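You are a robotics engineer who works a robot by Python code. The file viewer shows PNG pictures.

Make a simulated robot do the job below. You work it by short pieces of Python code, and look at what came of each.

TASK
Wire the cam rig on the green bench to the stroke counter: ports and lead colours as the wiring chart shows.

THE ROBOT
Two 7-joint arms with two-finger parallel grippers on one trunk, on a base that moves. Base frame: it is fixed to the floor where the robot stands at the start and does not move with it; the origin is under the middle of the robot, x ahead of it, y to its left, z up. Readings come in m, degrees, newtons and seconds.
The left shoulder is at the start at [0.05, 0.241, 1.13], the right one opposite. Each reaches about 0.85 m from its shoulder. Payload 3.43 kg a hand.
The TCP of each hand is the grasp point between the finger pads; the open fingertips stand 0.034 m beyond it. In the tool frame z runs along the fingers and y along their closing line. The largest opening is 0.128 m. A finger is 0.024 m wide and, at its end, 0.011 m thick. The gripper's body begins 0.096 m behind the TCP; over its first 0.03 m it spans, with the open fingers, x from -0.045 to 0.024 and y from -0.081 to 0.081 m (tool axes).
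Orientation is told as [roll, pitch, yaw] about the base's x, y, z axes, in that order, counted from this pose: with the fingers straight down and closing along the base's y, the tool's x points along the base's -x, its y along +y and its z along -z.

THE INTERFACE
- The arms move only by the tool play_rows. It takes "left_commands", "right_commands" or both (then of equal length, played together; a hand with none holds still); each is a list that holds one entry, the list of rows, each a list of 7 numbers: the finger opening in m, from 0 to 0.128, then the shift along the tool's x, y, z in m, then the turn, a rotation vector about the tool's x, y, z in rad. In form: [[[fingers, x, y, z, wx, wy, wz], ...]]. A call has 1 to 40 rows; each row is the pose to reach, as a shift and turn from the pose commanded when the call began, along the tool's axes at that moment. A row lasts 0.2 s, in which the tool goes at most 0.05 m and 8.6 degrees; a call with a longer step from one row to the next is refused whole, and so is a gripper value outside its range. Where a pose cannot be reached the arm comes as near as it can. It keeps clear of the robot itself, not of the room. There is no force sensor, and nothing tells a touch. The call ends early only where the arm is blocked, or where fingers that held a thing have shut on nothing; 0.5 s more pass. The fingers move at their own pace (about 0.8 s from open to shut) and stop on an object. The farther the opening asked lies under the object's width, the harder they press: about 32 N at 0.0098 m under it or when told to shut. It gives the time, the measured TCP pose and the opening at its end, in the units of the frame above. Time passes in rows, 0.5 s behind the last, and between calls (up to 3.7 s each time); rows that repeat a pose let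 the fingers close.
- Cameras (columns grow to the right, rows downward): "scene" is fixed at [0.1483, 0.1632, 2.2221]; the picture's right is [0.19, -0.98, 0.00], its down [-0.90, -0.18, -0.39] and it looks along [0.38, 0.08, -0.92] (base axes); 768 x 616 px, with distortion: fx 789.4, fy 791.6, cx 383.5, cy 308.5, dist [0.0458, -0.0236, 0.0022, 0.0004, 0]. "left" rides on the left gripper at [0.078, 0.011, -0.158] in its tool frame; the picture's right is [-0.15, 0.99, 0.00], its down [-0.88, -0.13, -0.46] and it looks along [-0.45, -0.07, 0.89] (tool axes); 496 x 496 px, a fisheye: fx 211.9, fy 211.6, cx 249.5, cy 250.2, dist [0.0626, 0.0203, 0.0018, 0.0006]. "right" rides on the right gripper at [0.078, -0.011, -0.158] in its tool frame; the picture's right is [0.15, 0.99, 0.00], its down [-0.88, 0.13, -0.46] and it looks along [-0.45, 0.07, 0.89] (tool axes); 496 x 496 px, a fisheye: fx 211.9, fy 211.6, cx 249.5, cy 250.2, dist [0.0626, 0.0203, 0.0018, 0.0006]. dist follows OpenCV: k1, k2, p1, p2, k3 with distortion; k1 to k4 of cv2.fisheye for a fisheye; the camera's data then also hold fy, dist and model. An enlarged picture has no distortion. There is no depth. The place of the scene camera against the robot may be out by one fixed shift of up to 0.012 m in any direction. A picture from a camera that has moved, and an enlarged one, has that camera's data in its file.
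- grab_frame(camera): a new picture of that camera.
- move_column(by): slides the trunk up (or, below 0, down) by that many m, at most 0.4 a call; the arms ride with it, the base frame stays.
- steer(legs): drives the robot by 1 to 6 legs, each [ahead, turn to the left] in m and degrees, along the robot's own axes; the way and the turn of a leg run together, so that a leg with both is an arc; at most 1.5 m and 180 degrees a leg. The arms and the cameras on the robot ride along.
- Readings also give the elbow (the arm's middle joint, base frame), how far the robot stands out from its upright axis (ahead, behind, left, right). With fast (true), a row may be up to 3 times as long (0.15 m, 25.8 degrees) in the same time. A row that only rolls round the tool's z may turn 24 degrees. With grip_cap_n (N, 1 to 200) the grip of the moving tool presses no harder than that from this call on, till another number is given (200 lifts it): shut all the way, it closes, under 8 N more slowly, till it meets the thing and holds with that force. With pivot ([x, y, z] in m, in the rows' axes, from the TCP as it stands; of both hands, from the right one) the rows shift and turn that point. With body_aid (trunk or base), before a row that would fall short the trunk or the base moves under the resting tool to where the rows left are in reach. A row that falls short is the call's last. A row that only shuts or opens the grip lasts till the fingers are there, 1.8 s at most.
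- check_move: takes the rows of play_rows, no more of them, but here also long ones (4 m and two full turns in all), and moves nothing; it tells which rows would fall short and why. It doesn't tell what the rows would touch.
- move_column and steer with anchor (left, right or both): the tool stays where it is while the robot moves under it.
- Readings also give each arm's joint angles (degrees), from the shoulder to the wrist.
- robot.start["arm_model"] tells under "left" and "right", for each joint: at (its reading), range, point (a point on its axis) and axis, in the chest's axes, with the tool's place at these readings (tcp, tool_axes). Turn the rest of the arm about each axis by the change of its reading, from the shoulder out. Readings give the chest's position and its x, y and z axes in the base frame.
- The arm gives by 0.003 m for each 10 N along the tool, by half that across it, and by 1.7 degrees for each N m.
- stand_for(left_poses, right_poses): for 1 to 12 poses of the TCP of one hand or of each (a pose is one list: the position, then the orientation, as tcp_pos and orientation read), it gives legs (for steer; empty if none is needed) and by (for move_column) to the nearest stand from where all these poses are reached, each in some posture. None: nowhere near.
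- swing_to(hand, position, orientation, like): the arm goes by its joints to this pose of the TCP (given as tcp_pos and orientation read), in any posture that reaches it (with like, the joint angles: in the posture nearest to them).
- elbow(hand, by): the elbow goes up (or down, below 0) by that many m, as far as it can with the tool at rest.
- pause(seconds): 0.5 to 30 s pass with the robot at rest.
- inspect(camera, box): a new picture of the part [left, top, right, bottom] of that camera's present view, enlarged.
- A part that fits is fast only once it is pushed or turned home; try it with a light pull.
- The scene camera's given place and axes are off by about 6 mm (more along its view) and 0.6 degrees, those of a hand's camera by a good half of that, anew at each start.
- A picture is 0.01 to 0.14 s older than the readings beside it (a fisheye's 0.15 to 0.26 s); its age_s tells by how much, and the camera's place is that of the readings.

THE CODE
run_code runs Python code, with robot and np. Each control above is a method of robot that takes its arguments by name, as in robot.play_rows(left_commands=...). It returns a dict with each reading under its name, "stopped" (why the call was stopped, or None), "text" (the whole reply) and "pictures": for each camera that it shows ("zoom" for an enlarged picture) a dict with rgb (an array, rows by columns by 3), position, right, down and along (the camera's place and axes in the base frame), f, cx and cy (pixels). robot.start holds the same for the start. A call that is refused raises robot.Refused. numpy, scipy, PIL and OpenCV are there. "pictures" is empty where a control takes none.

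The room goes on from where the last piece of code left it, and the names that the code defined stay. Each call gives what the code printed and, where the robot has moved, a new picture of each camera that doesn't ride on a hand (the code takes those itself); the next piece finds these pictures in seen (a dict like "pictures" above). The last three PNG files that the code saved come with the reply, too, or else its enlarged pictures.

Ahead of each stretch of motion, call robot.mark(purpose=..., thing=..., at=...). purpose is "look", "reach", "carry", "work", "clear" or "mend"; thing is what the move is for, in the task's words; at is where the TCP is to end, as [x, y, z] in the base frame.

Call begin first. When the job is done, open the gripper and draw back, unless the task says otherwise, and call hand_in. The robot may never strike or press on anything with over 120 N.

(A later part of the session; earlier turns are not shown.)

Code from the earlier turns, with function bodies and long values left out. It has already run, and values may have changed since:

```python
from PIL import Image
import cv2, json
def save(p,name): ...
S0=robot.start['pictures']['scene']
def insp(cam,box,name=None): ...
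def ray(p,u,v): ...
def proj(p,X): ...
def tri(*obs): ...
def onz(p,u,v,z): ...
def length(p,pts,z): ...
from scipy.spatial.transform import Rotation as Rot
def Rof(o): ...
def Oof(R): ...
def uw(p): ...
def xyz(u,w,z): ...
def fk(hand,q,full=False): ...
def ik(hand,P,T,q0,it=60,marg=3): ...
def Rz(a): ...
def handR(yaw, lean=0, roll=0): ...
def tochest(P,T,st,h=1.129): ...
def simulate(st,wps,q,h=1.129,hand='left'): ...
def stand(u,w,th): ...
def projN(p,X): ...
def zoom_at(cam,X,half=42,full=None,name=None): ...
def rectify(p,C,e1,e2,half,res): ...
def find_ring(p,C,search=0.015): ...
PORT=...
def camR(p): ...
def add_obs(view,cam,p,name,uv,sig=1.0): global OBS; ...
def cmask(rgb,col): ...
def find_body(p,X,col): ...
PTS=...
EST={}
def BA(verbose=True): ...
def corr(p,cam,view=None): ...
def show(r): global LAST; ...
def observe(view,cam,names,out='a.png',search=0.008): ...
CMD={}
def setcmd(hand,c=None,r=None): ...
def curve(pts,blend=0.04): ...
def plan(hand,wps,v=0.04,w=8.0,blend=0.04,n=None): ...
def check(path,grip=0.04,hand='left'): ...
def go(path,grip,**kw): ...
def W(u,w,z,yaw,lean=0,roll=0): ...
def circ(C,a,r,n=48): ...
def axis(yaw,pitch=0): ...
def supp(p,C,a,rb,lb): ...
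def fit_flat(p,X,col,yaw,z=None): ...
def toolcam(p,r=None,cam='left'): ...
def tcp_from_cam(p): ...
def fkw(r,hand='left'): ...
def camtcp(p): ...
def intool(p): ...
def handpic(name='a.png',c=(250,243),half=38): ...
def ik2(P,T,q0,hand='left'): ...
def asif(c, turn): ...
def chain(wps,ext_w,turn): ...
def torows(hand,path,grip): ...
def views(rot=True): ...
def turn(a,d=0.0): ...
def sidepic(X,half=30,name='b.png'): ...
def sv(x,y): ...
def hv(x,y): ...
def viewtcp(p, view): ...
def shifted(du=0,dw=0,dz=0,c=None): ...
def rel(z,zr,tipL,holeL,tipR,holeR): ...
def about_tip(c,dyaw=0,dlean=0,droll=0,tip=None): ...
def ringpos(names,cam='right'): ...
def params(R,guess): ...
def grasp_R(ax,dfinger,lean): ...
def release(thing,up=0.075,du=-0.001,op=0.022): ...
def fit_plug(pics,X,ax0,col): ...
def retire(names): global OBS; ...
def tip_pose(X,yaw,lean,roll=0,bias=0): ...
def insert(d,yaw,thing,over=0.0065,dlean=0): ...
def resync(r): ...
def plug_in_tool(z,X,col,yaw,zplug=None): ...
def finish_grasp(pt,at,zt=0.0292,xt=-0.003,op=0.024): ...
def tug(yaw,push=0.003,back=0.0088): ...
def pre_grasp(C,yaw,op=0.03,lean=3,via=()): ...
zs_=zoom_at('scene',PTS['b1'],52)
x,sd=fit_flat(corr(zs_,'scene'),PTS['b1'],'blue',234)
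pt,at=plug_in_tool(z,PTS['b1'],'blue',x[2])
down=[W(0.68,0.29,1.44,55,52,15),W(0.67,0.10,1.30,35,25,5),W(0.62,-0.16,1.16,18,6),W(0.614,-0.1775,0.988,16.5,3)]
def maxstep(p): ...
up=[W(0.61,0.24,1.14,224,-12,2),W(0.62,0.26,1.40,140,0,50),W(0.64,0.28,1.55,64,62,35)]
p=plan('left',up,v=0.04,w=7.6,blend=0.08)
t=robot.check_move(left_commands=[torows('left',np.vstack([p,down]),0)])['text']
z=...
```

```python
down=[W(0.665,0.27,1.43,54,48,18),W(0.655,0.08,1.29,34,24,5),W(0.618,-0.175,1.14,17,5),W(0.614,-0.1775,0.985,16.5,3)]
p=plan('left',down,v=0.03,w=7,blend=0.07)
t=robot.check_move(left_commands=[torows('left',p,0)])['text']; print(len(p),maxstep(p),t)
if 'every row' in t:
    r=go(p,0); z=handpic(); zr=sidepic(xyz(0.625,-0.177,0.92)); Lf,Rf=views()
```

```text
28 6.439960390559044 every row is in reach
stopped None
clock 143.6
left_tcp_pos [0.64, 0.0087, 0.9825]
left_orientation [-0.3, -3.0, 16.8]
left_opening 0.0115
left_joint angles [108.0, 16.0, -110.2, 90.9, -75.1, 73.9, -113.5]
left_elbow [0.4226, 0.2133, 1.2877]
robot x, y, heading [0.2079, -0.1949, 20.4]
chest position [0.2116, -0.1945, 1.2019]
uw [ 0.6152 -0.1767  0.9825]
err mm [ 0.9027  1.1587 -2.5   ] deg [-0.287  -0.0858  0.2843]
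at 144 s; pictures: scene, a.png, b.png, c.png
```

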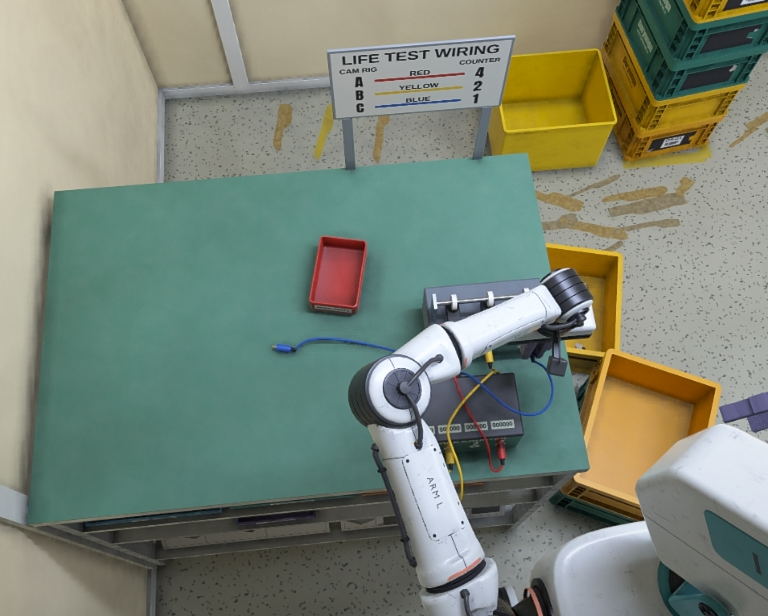

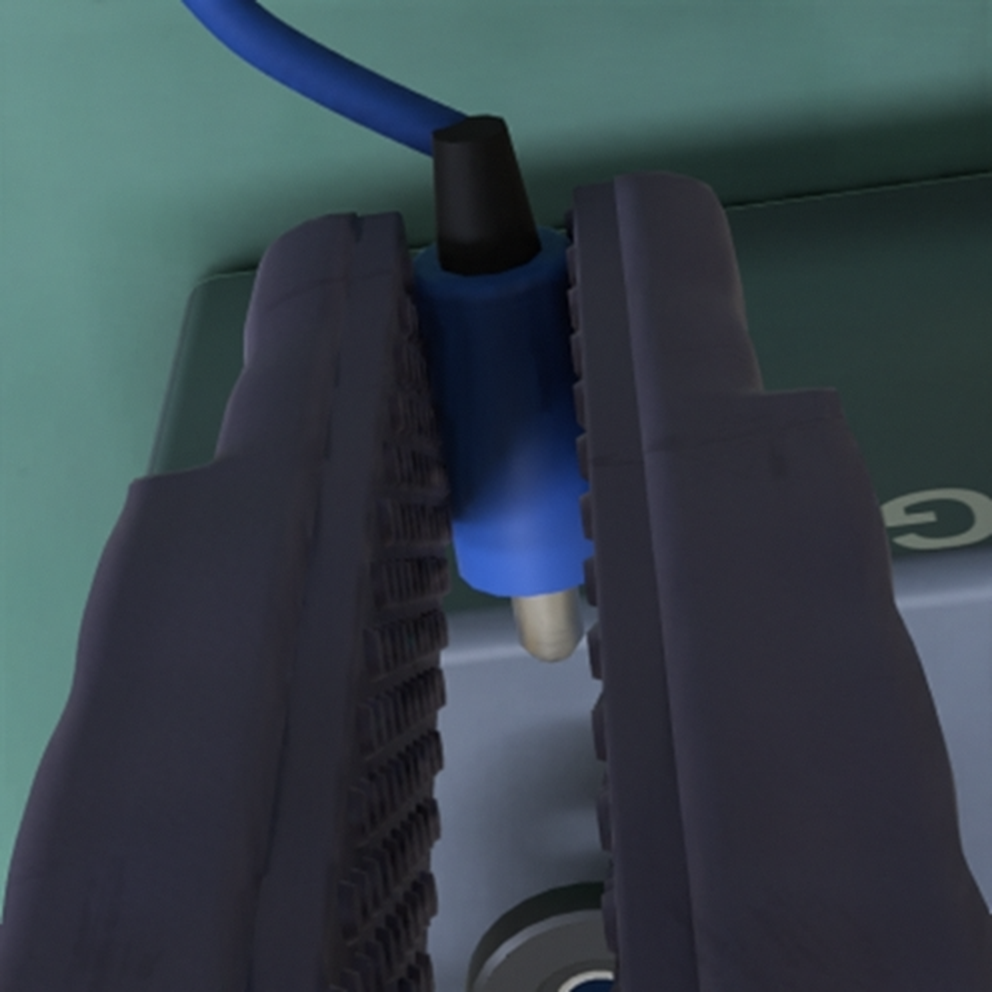

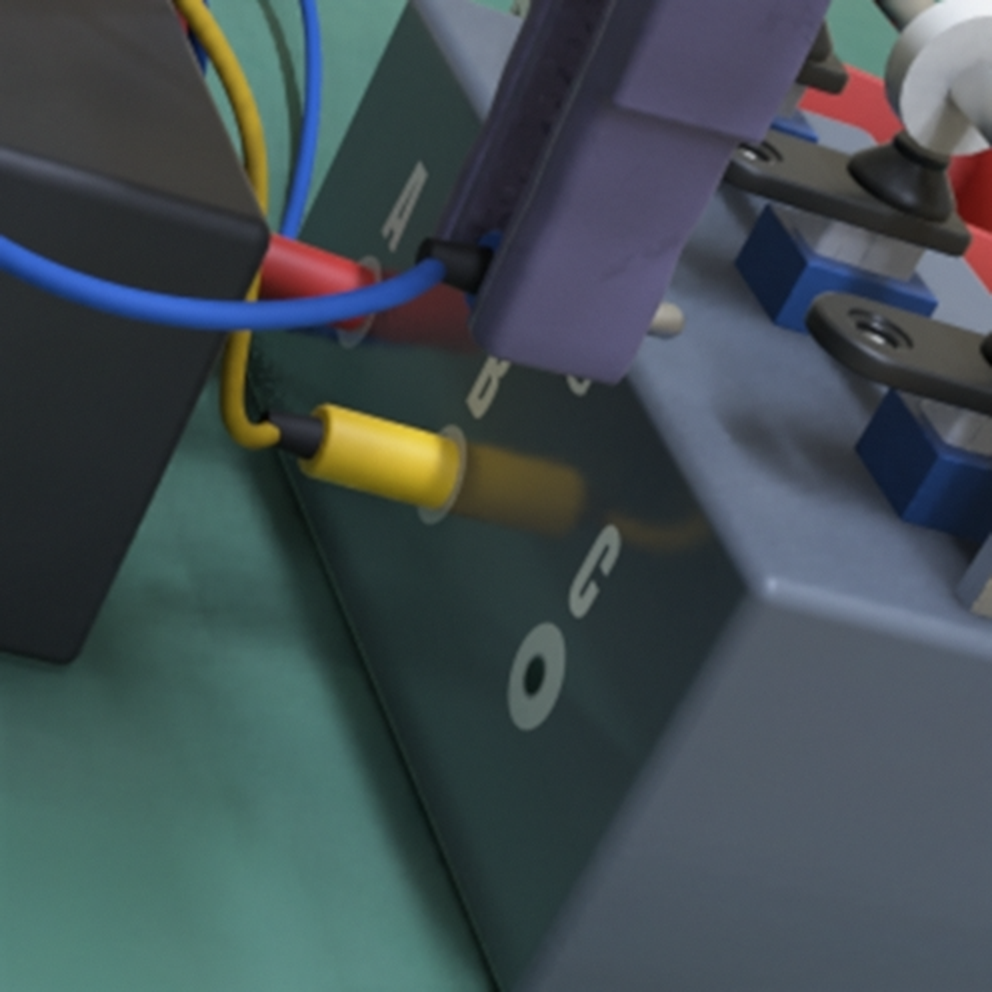

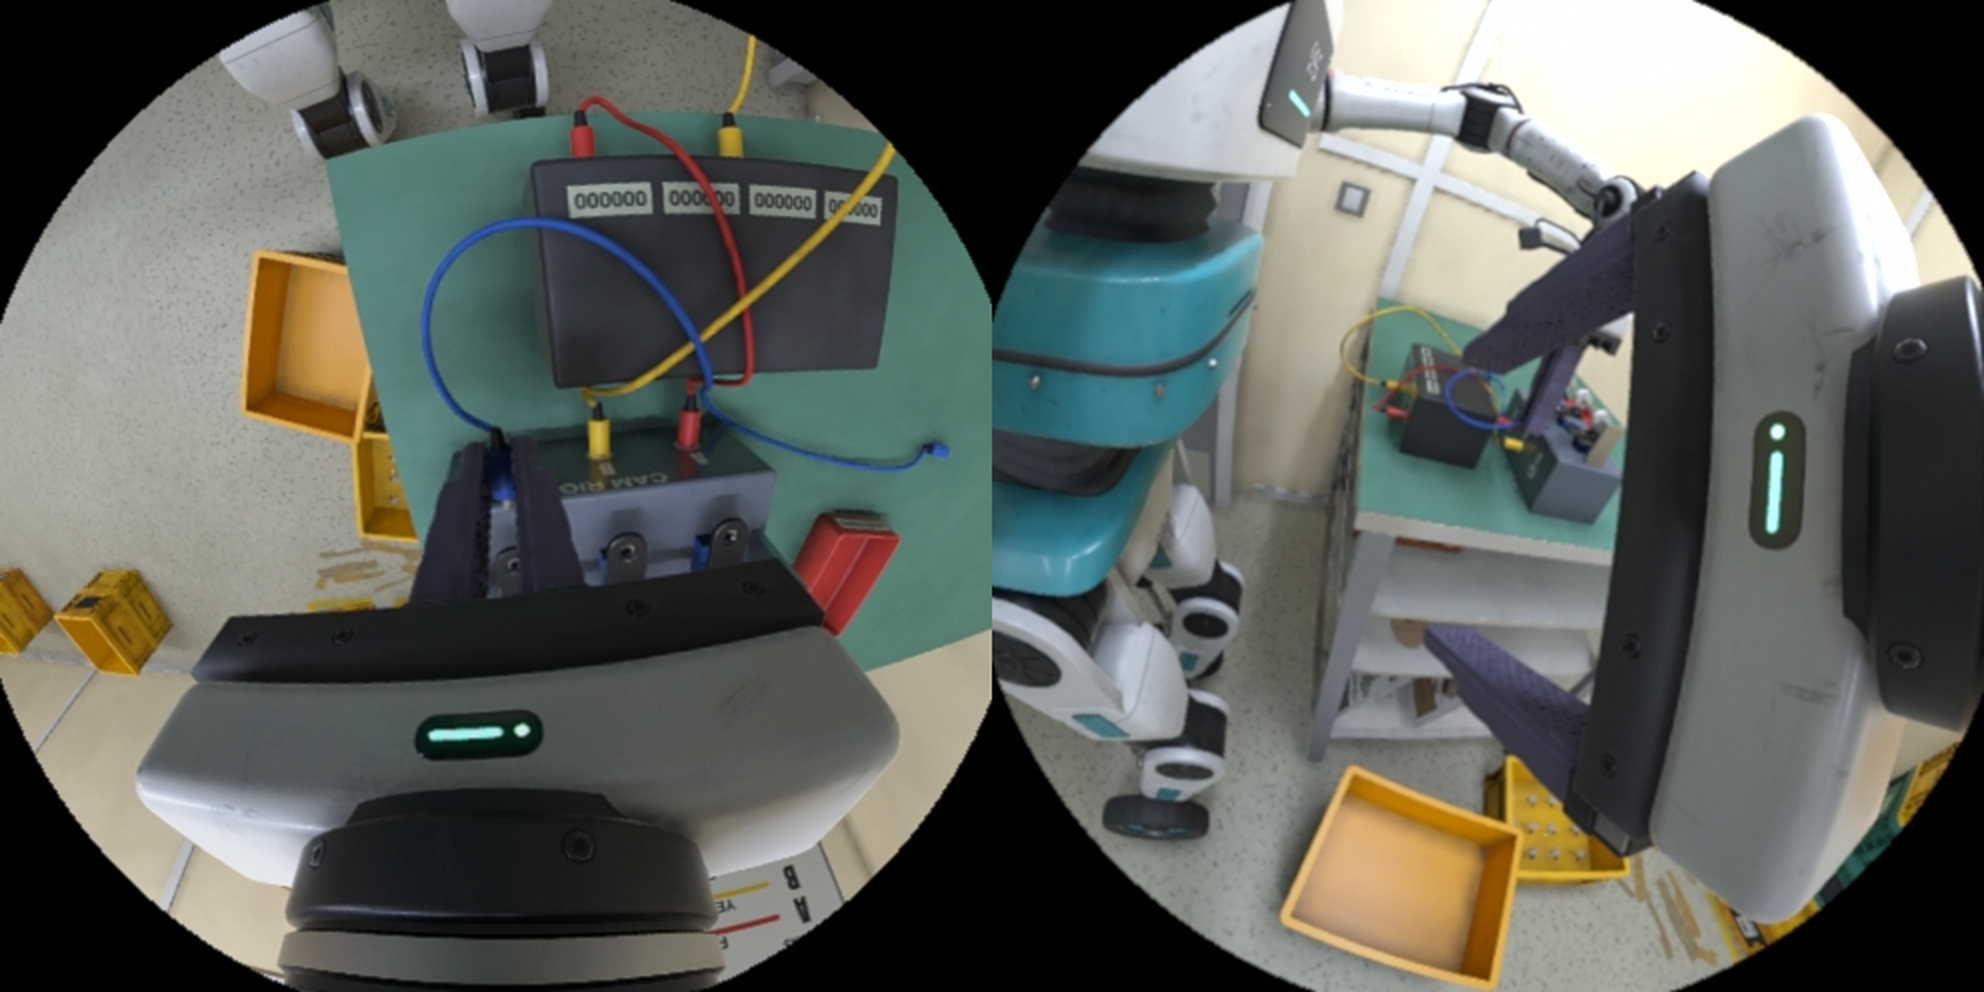

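```python
observe('R8','right',['C'],'b.png')
PTS['t8']=xyz(0.642,-0.177,0.953); add_obs('L8','left',z,'t8',hv(552,652)); add_obs('R8','right',zr,'t8',sv(682,323))
BA(False); print(uw(PORT['C']),uw(PTS['t8']))
Pv,Rv=viewtcp(z,'L8'); bias=Pv-CMD['left'][:3]; print('bias',uw(bias),Oof(Rv)); TIP=Rv.T@(PTS['t8']-Pv); print('tip in tool',TIP)
B_=tri((corr(z,'left','L8'),*hv(470,129)),(corr(zr,'right','R8'),*sv(427,257)))[0]; d=Rv.T@(PTS['t8']-B_); print('axis in tool',d,np.degrees(np.arctan2(d[2],-d[0])))
assert np.linalg.norm(TIP-[-0.025,0,0.0305])<0.003
c=tip_pose(PORT['C']+xyz(-0.0055,0,0),16.4,3,0,bias)
r=go(plan('left',[c],v=0.014),0); z=handpic(); zr=sidepic(PORT['C'],22); Lf,Rf=views()
```

```text
R8 C [ 1.8571 -0.1127] 0.89 1341.6
[ 0.6492 -0.1775  0.8886] [ 0.6412 -0.1774  0.956 ]
bias [ 0.0015 -0.0001 -0.0011] [-0.2347 -3.0999 16.7103]
tip in tool [-0.0242  0.0003  0.0292]
axis in tool [-0.0444  0.      0.0011] 1.4751972591360532
stopped None
clock 145.2
left_tcp_pos [0.6429, 0.0087, 0.9171]
left_orientation [-0.2, -2.9, 16.3]
left_opening 0.0115
left_joint angles [101.2, 14.5, -113.7, 89.3, -81.0, 68.3, -112.8]
left_elbow [0.4333, 0.2102, 1.2544]
robot x, y, heading [0.2079, -0.1949, 20.4]
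chest position [0.2116, -0.1946, 1.2019]
uw [ 0.618  -0.1775  0.9171]
err mm [ 1.2894  0.4949 -0.5367] deg [-0.2198  0.0397 -0.1103]
at 145 s; pictures: scene, a.png, b.png, c.png
```

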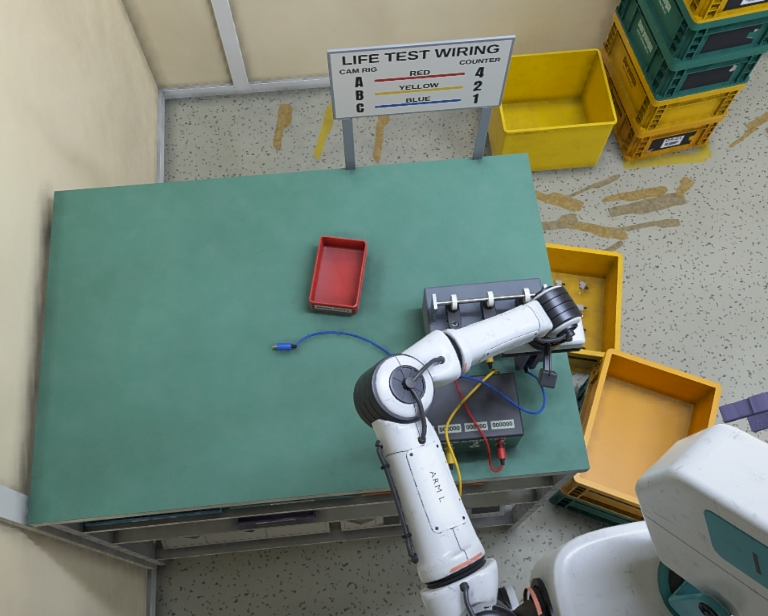

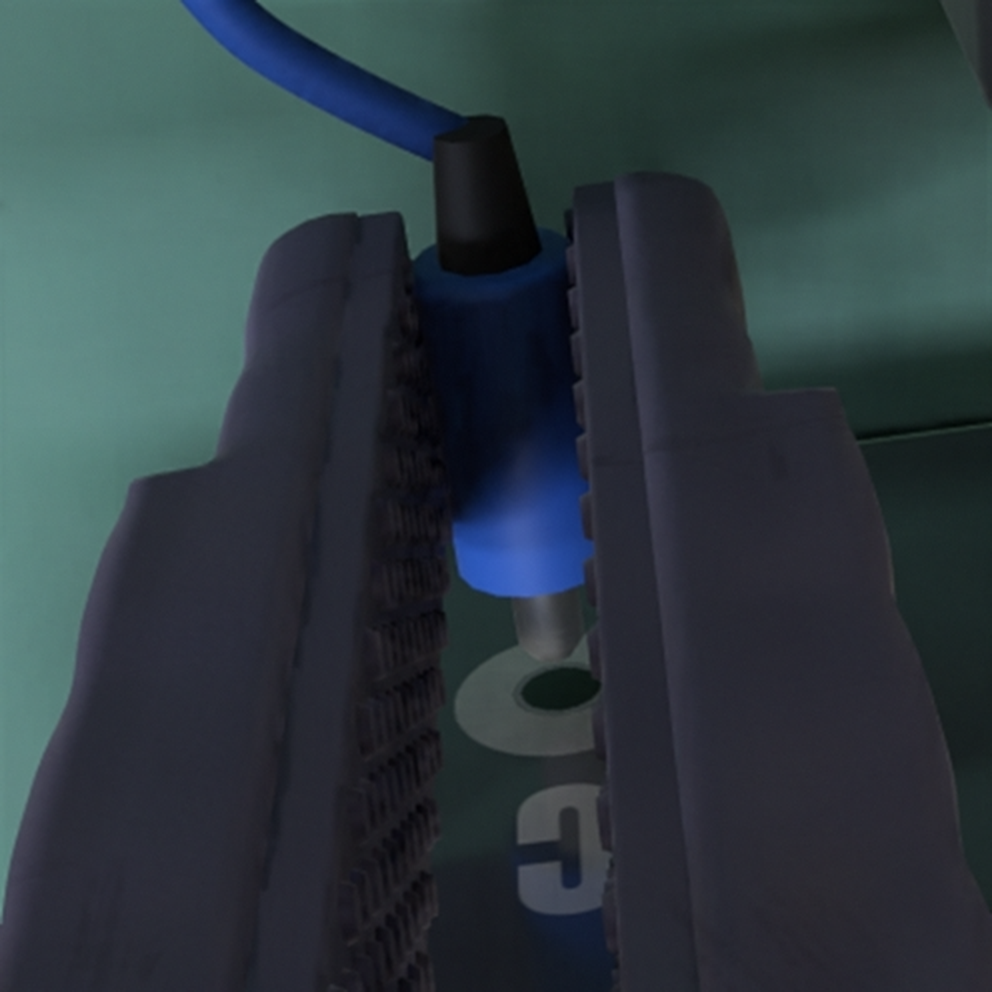

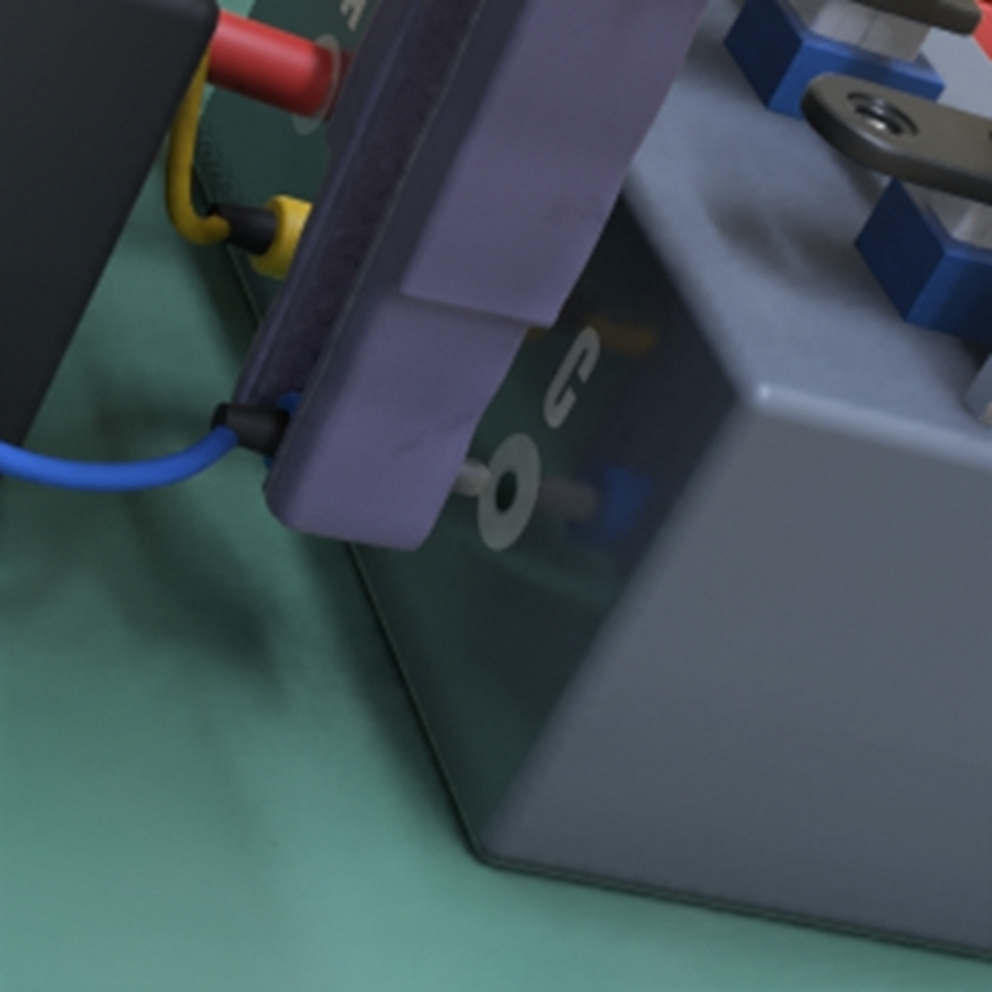

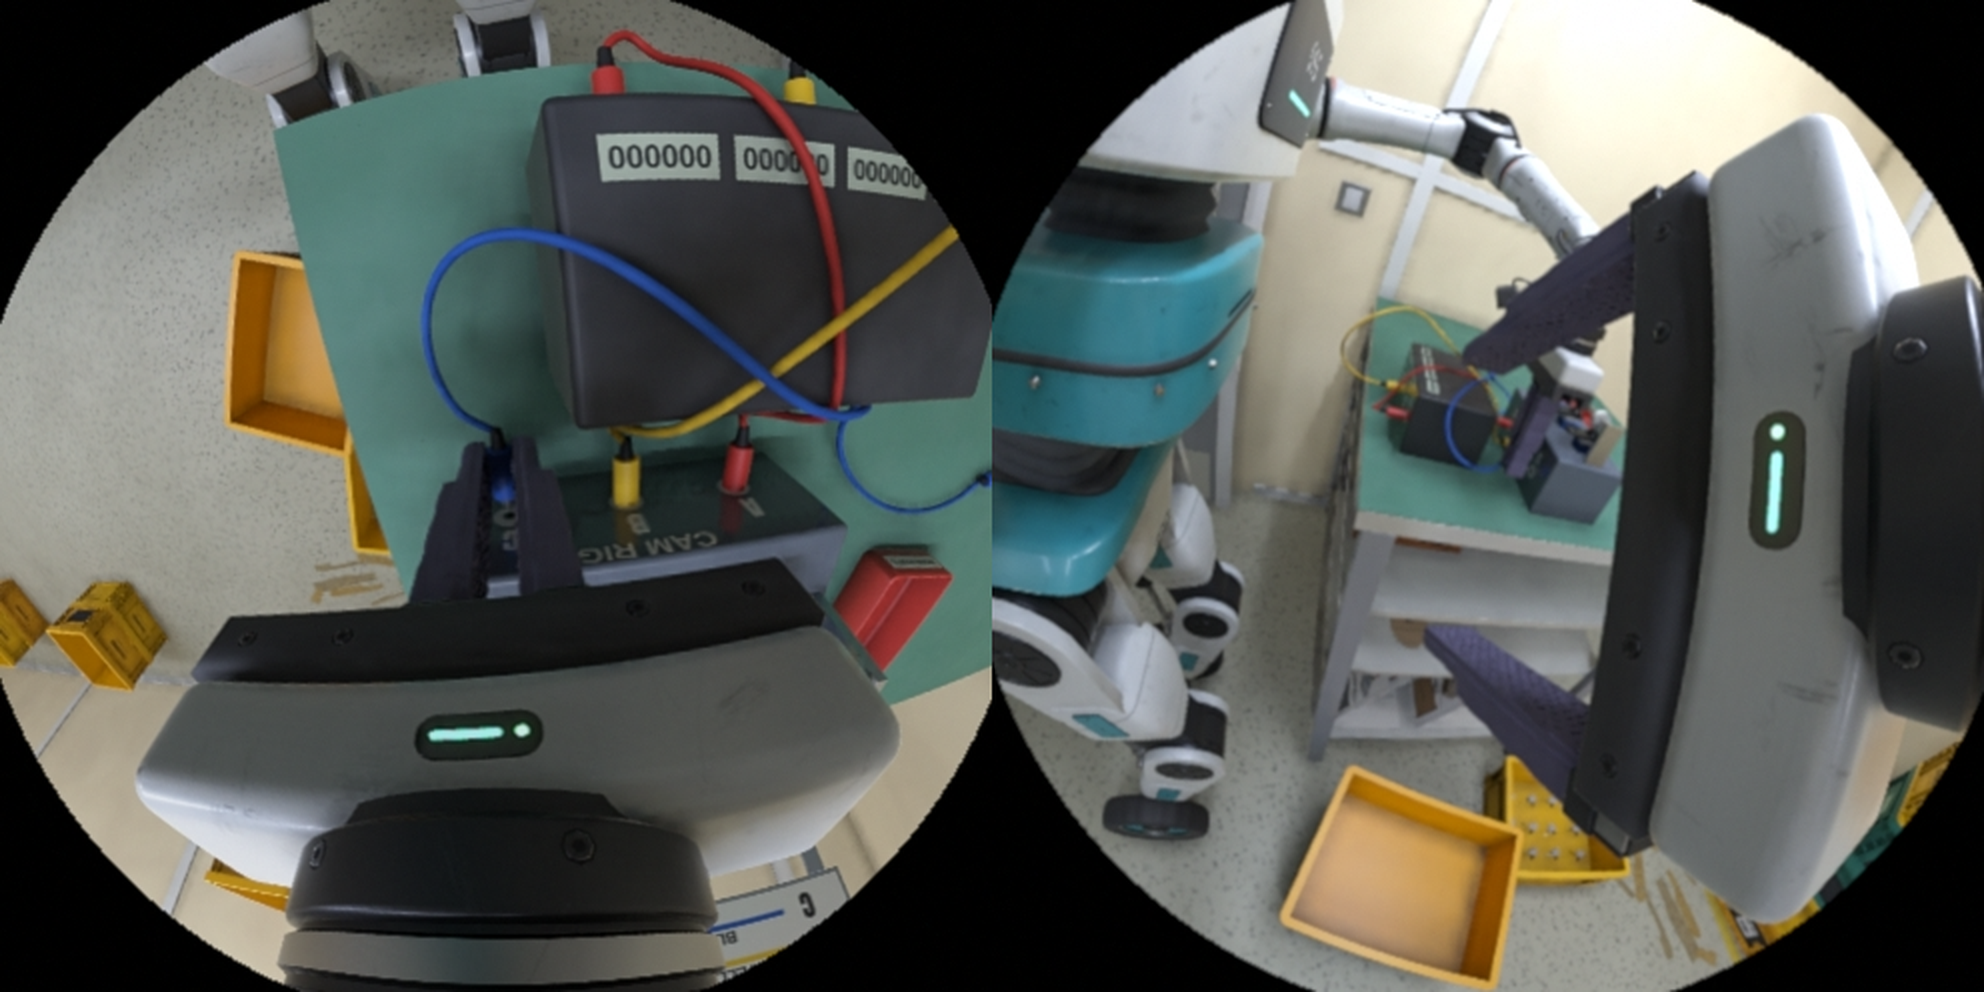

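```python
d=rel(z,zr,(552,652),(561,689),(485,481),(507,491))
r=insert(d,16.6,'blue lead into cam rig port C',over=0.0075); z=handpic(); zr=sidepic(PORT['C'],22)
```

```text
hole [ 0.6474 -0.1762  0.888 ] hole-tip mm [ 4.2451  0.1496 -1.0051] resid 1.828427624721876 2.0140335141990566
stopped None
clock 147.2
left_tcp_pos [0.6568, 0.0128, 0.9179]
left_orientation [0.1, -1.9, 16.2]
left_opening 0.0115
left_joint angles [99.9, 13.0, -112.9, 83.7, -79.1, 70.0, -117.1]
left_elbow [0.436, 0.2048, 1.2454]
robot x, y, heading [0.2078, -0.1949, 20.4]
chest position [0.2094, -0.1968, 1.2017]
uw [ 0.6325 -0.1776  0.9179]
err mm [-5.6019 -1.7749  1.2684] deg [-0.2128  1.0838 -0.1957]
at 147 s; pictures: scene, a.png, b.png
```

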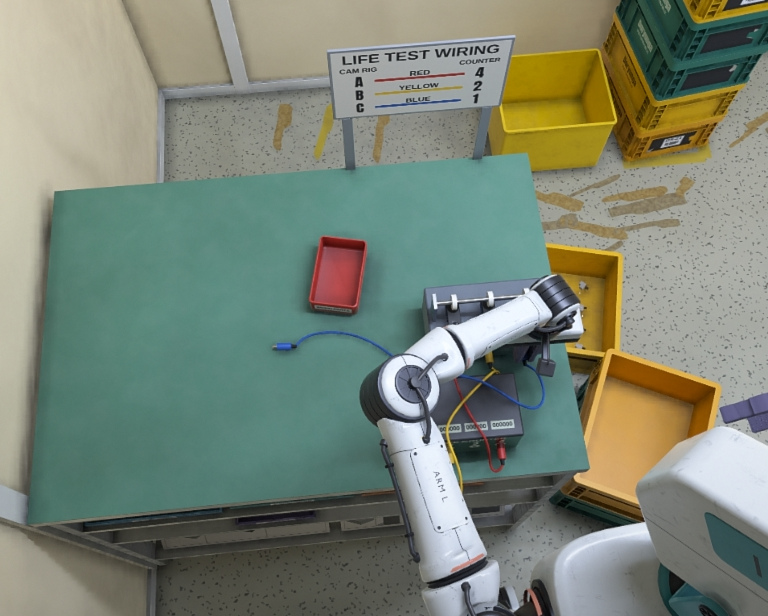

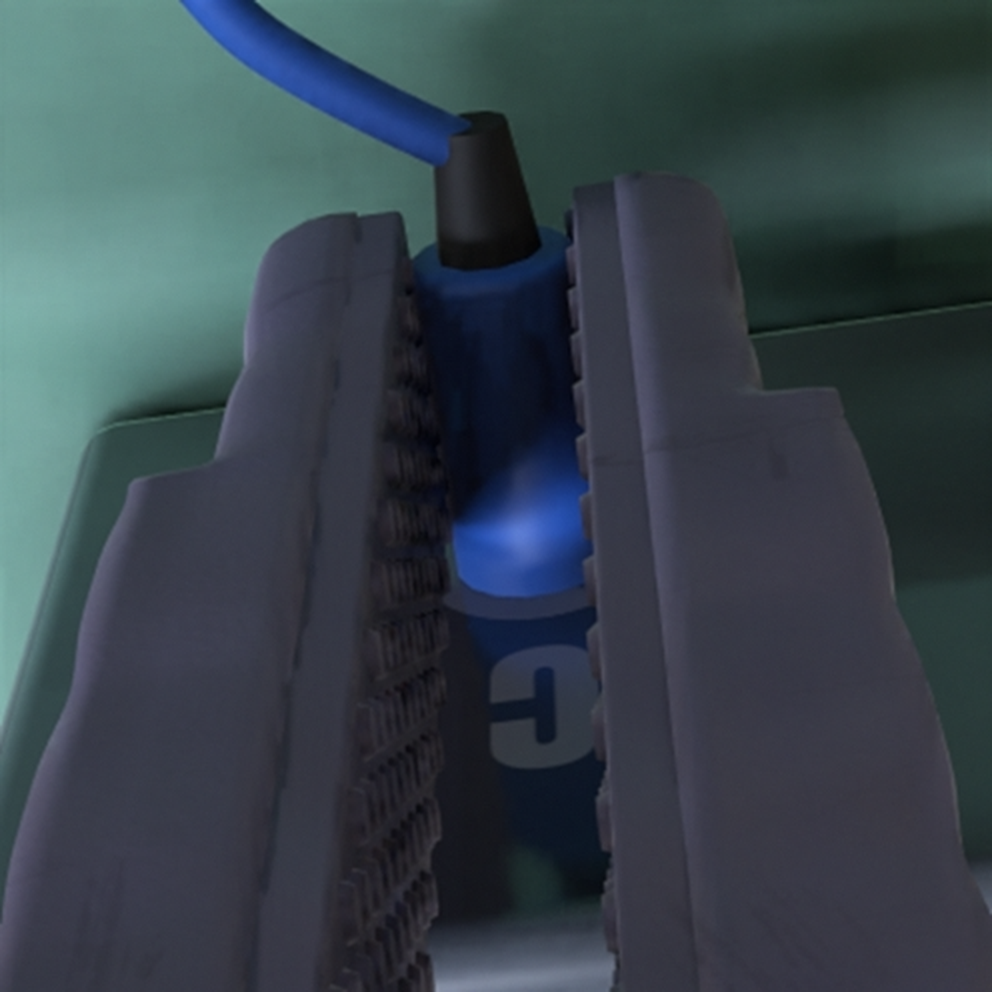

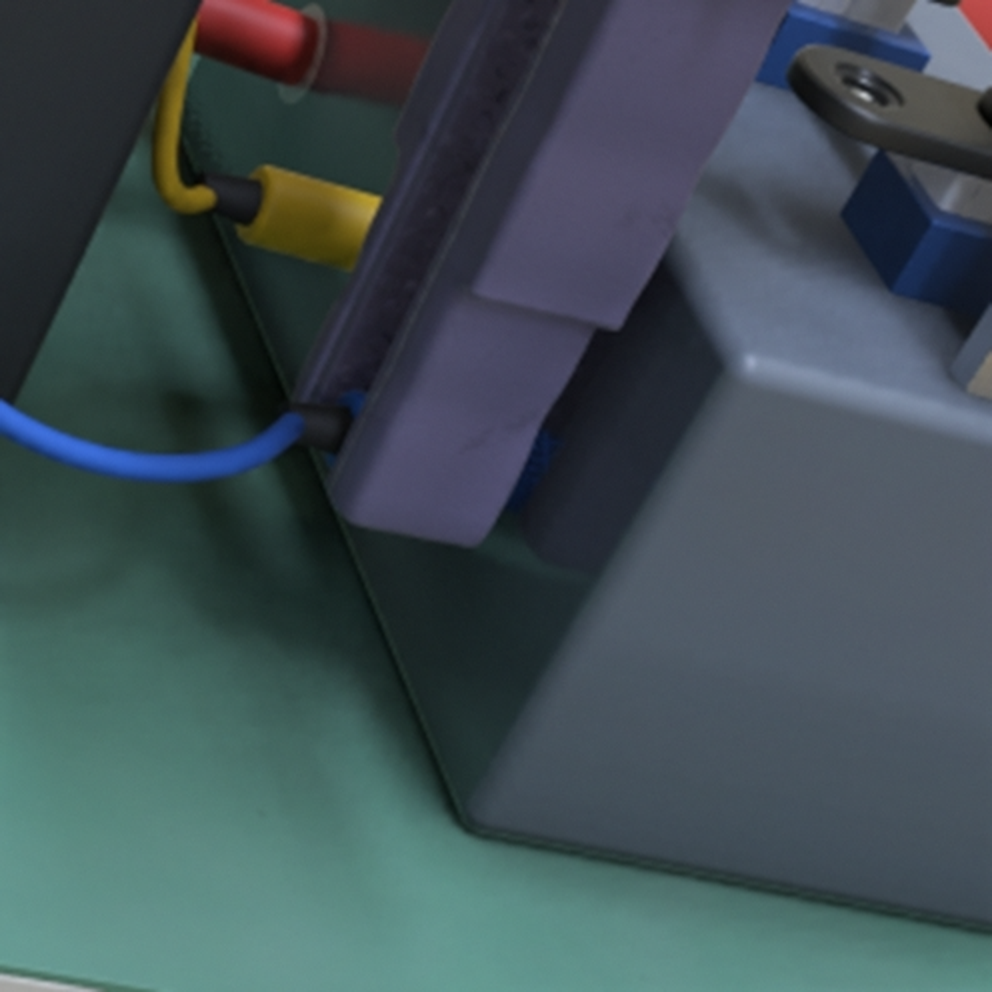

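```python
def tug(yaw,push=0.003,back=0.0098,dlean=0):
    a=axis(yaw); c=about_tip(CMD['left'],0,dlean)
    return go([np.r_[c[:3]+a*s,c[3:]] for s in (push*0.7,push,-0.001,-0.006,-back)],0)
r=tug(16.6,0.0025,0.0098,0.7); z=handpic(); zr=sidepic(PORT['C'],22)
X=onz(corr(S0,'scene'),284,347,EST['zp']); zs_=zoom_at('scene',X,45,name='c.png'); x,sd=fit_flat(corr(zs_,'scene'),X,'blue',105); print(x,sd,uw(X))
```

```text
stopped None
clock 148.5
left_tcp_pos [0.6541, 0.0123, 0.9172]
left_orientation [-0.4, -4.1, 16.2]
left_opening 0.0115
left_joint angles [100.7, 14.1, -113.4, 87.2, -81.7, 68.2, -114.1]
left_elbow [0.4373, 0.2072, 1.2491]
robot x, y, heading [0.2081, -0.1948, 20.4]
chest position [0.2104, -0.1955, 1.2015]
uw [ 0.6297 -0.1773  0.9172]
err mm [1.4146 0.6205 0.8839] deg [-0.2708 -0.4959 -0.2272]
[  0.6012   0.4432 102.144    0.0061   0.0258] 0.39015870133048614 [0.7023 0.2508 0.8564]
at 149 s; pictures: scene, a.png, b.png, c.png
```

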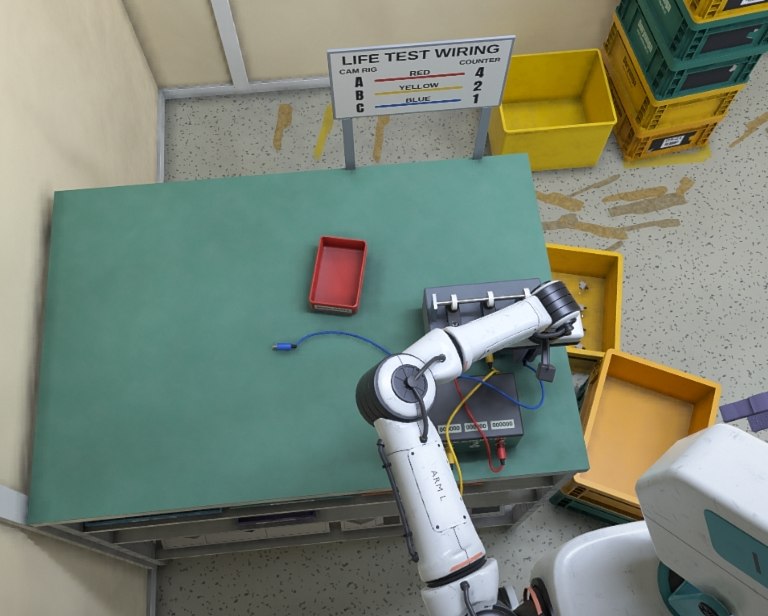

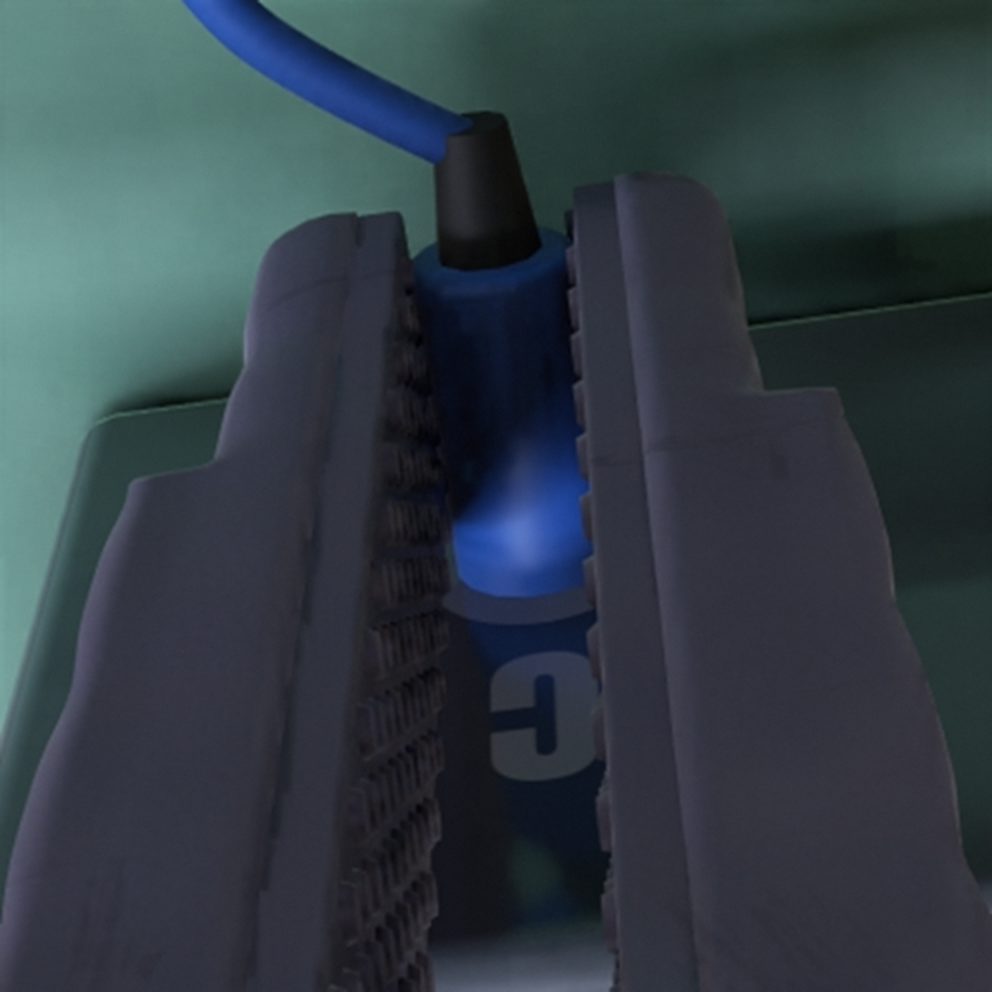

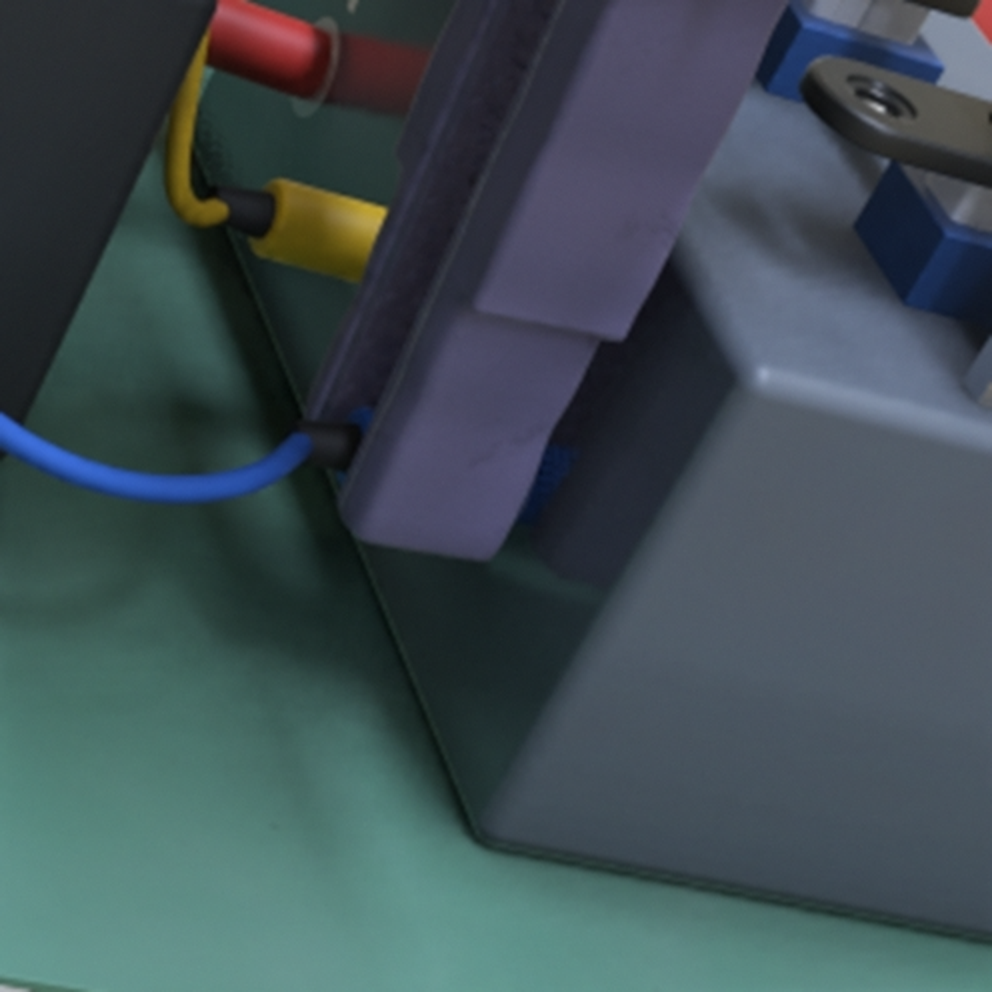

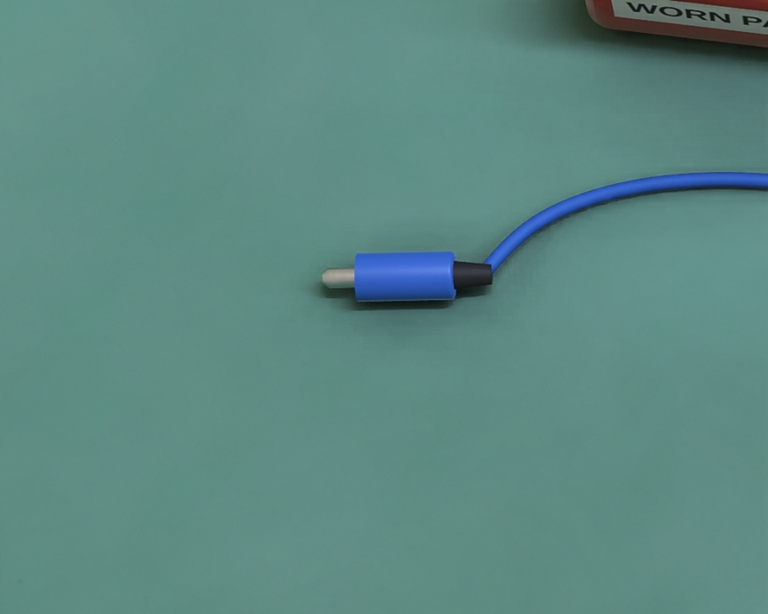

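```python
r=release('blue lead',up=0.08,du=0.0)
zr=sidepic(PORT['C'],22)
```

```text
stopped None
clock 150.4
left_tcp_pos [0.653, 0.01, 0.9951]
left_orientation [-0.3, -3.6, 16.3]
left_opening 0.0216
left_joint angles [108.3, 15.4, -109.2, 87.6, -74.5, 75.4, -116.4]
left_elbow [0.4233, 0.2126, 1.2904]
robot x, y, heading [0.2079, -0.1949, 20.4]
chest position [0.2099, -0.1956, 1.2018]
uw [ 0.628  -0.1792  0.9951]
err mm [ 0.3146 -1.6795 -1.2161] deg [-0.3154  0.0117 -0.1191]
at 150 s; pictures: scene, b.png
```

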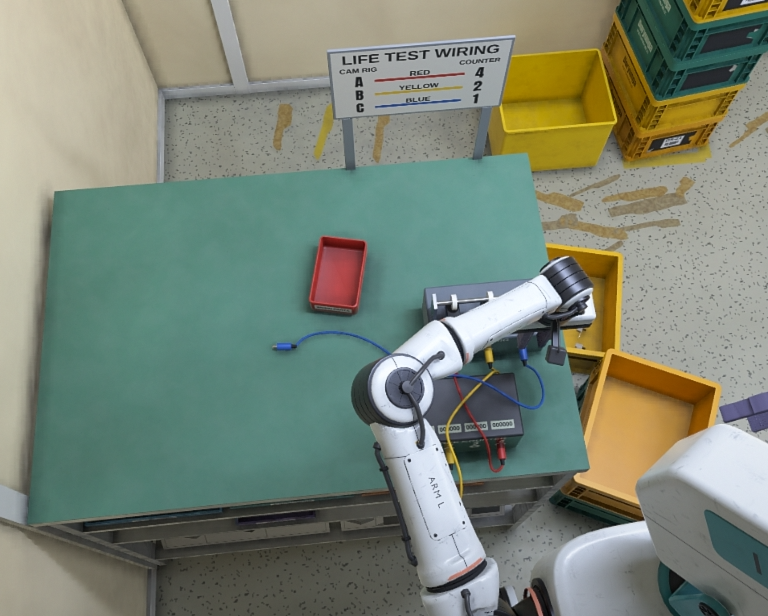

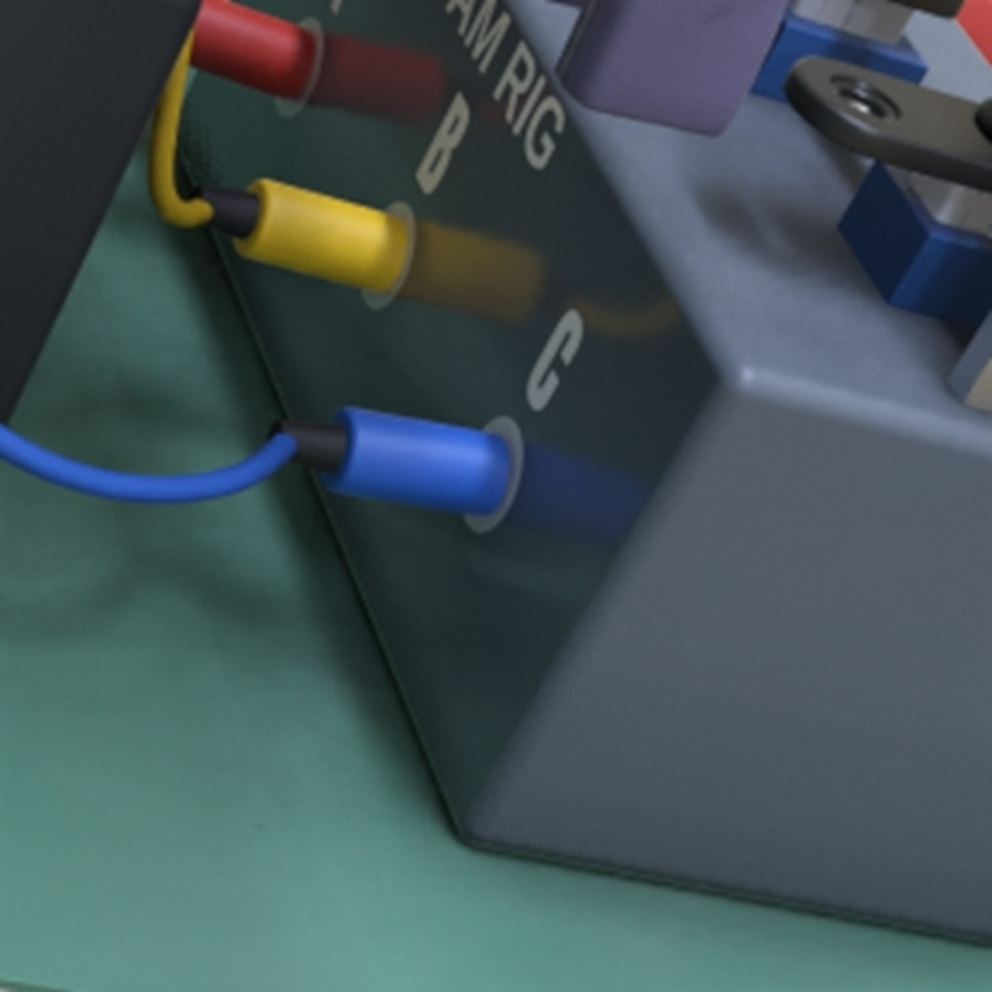

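```python
def overlay(cam,names,out='a.png'):
    tiles=[]
    full=S0 if cam=='scene' else robot.grab_frame(camera=cam)['pictures'][cam]
    for n in names:
        a=axis(16.6 if n in 'ABC' else 16.05)
        zz=[zoom_at(cam,PORT[n],35 if cam=='scene' else 22,corr(full,cam)) for _ in range(3)]
        q=corr(zz[0],cam); im=np.mean([k['rgb'] for k in zz],0).astype(np.float32)
        # rectify on the plane that holds the plug axis and faces the camera
        v=PORT[n]-q['position']; e2=np.cross(v,a); e2/=np.linalg.norm(e2)
        q['rgb']=im; t,g=rectify(q,PORT[n]-a*0.014,a,e2,0.026,0.0001)
        t=np.clip(t*1.4,0,255).astype(np.uint8)[120:400].copy()
        for k in range(0,521,10): cv2.line(t,(k,0),(k,12 if k%50==0 else 5),(255,255,255),1)
        tiles.append(t)
    Image.fromarray(np.vstack(tiles)).resize((1042,560*len(tiles)),Image.BICUBIC).save(out)
overlay('right','ABC')
```

```text
at 150 s; pictures: a.png
```

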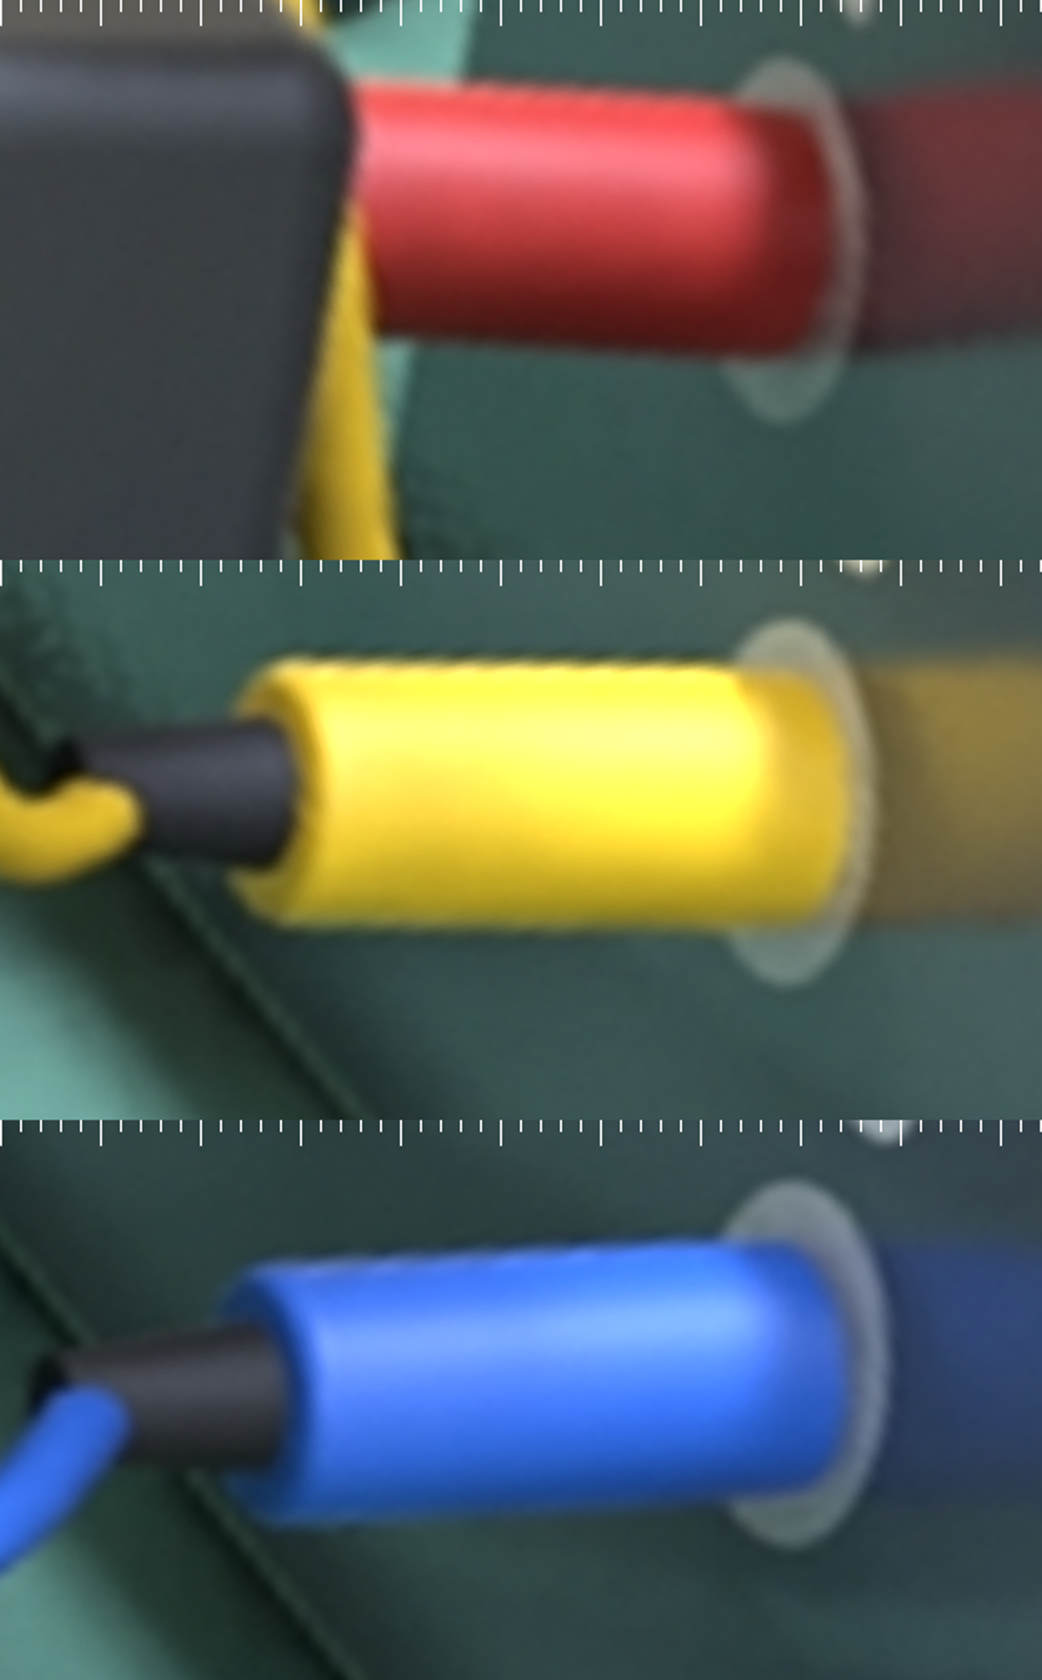

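```python
zs_=zoom_at('scene',X,45); x,sd=fit_flat(corr(zs_,'scene'),X,'blue',105); print(x,sd)
robot.mark(purpose='reach',thing='blue lead, free plug',at=[float(x[0]),float(x[1]),0.885])
r=pre_grasp(x,x[2],via=[W(0.625,-0.17,1.085,18,3),W(0.645,0.06,1.08,72,3)]); z=handpic(); pt,at=plug_in_tool(z,X,'blue',x[2]); Lf,Rf=views()
```

```text
[  0.6013   0.4432 102.1452   0.0061   0.0258] 0.4199885925155016
19 every row is in reach
stopped None
clock 154.7
left_tcp_pos [0.6033, 0.4391, 0.897]
left_orientation [-0.1, -2.9, 102.1]
left_opening 0.0296
left_joint angles [94.2, 40.6, -119.6, 45.3, -71.2, 73.2, -96.7]
left_elbow [0.3387, 0.3151, 1.2077]
robot x, y, heading [0.2079, -0.1949, 20.4]
chest position [0.2094, -0.1957, 1.2013]
uw [0.7045 0.246  0.897 ]
err mm [ 1.0964  0.3299 -0.3567] deg [-0.0768 -0.1186 -0.0503]
fit [  0.6      0.4421 102.4445   0.0063   0.0254] 0.5229945687181159 in tool [-0.0016  0.0013  0.0399] bias [-0.0003  0.0001 -0.0012]
at 155 s; pictures: scene, a.png, c.png
```

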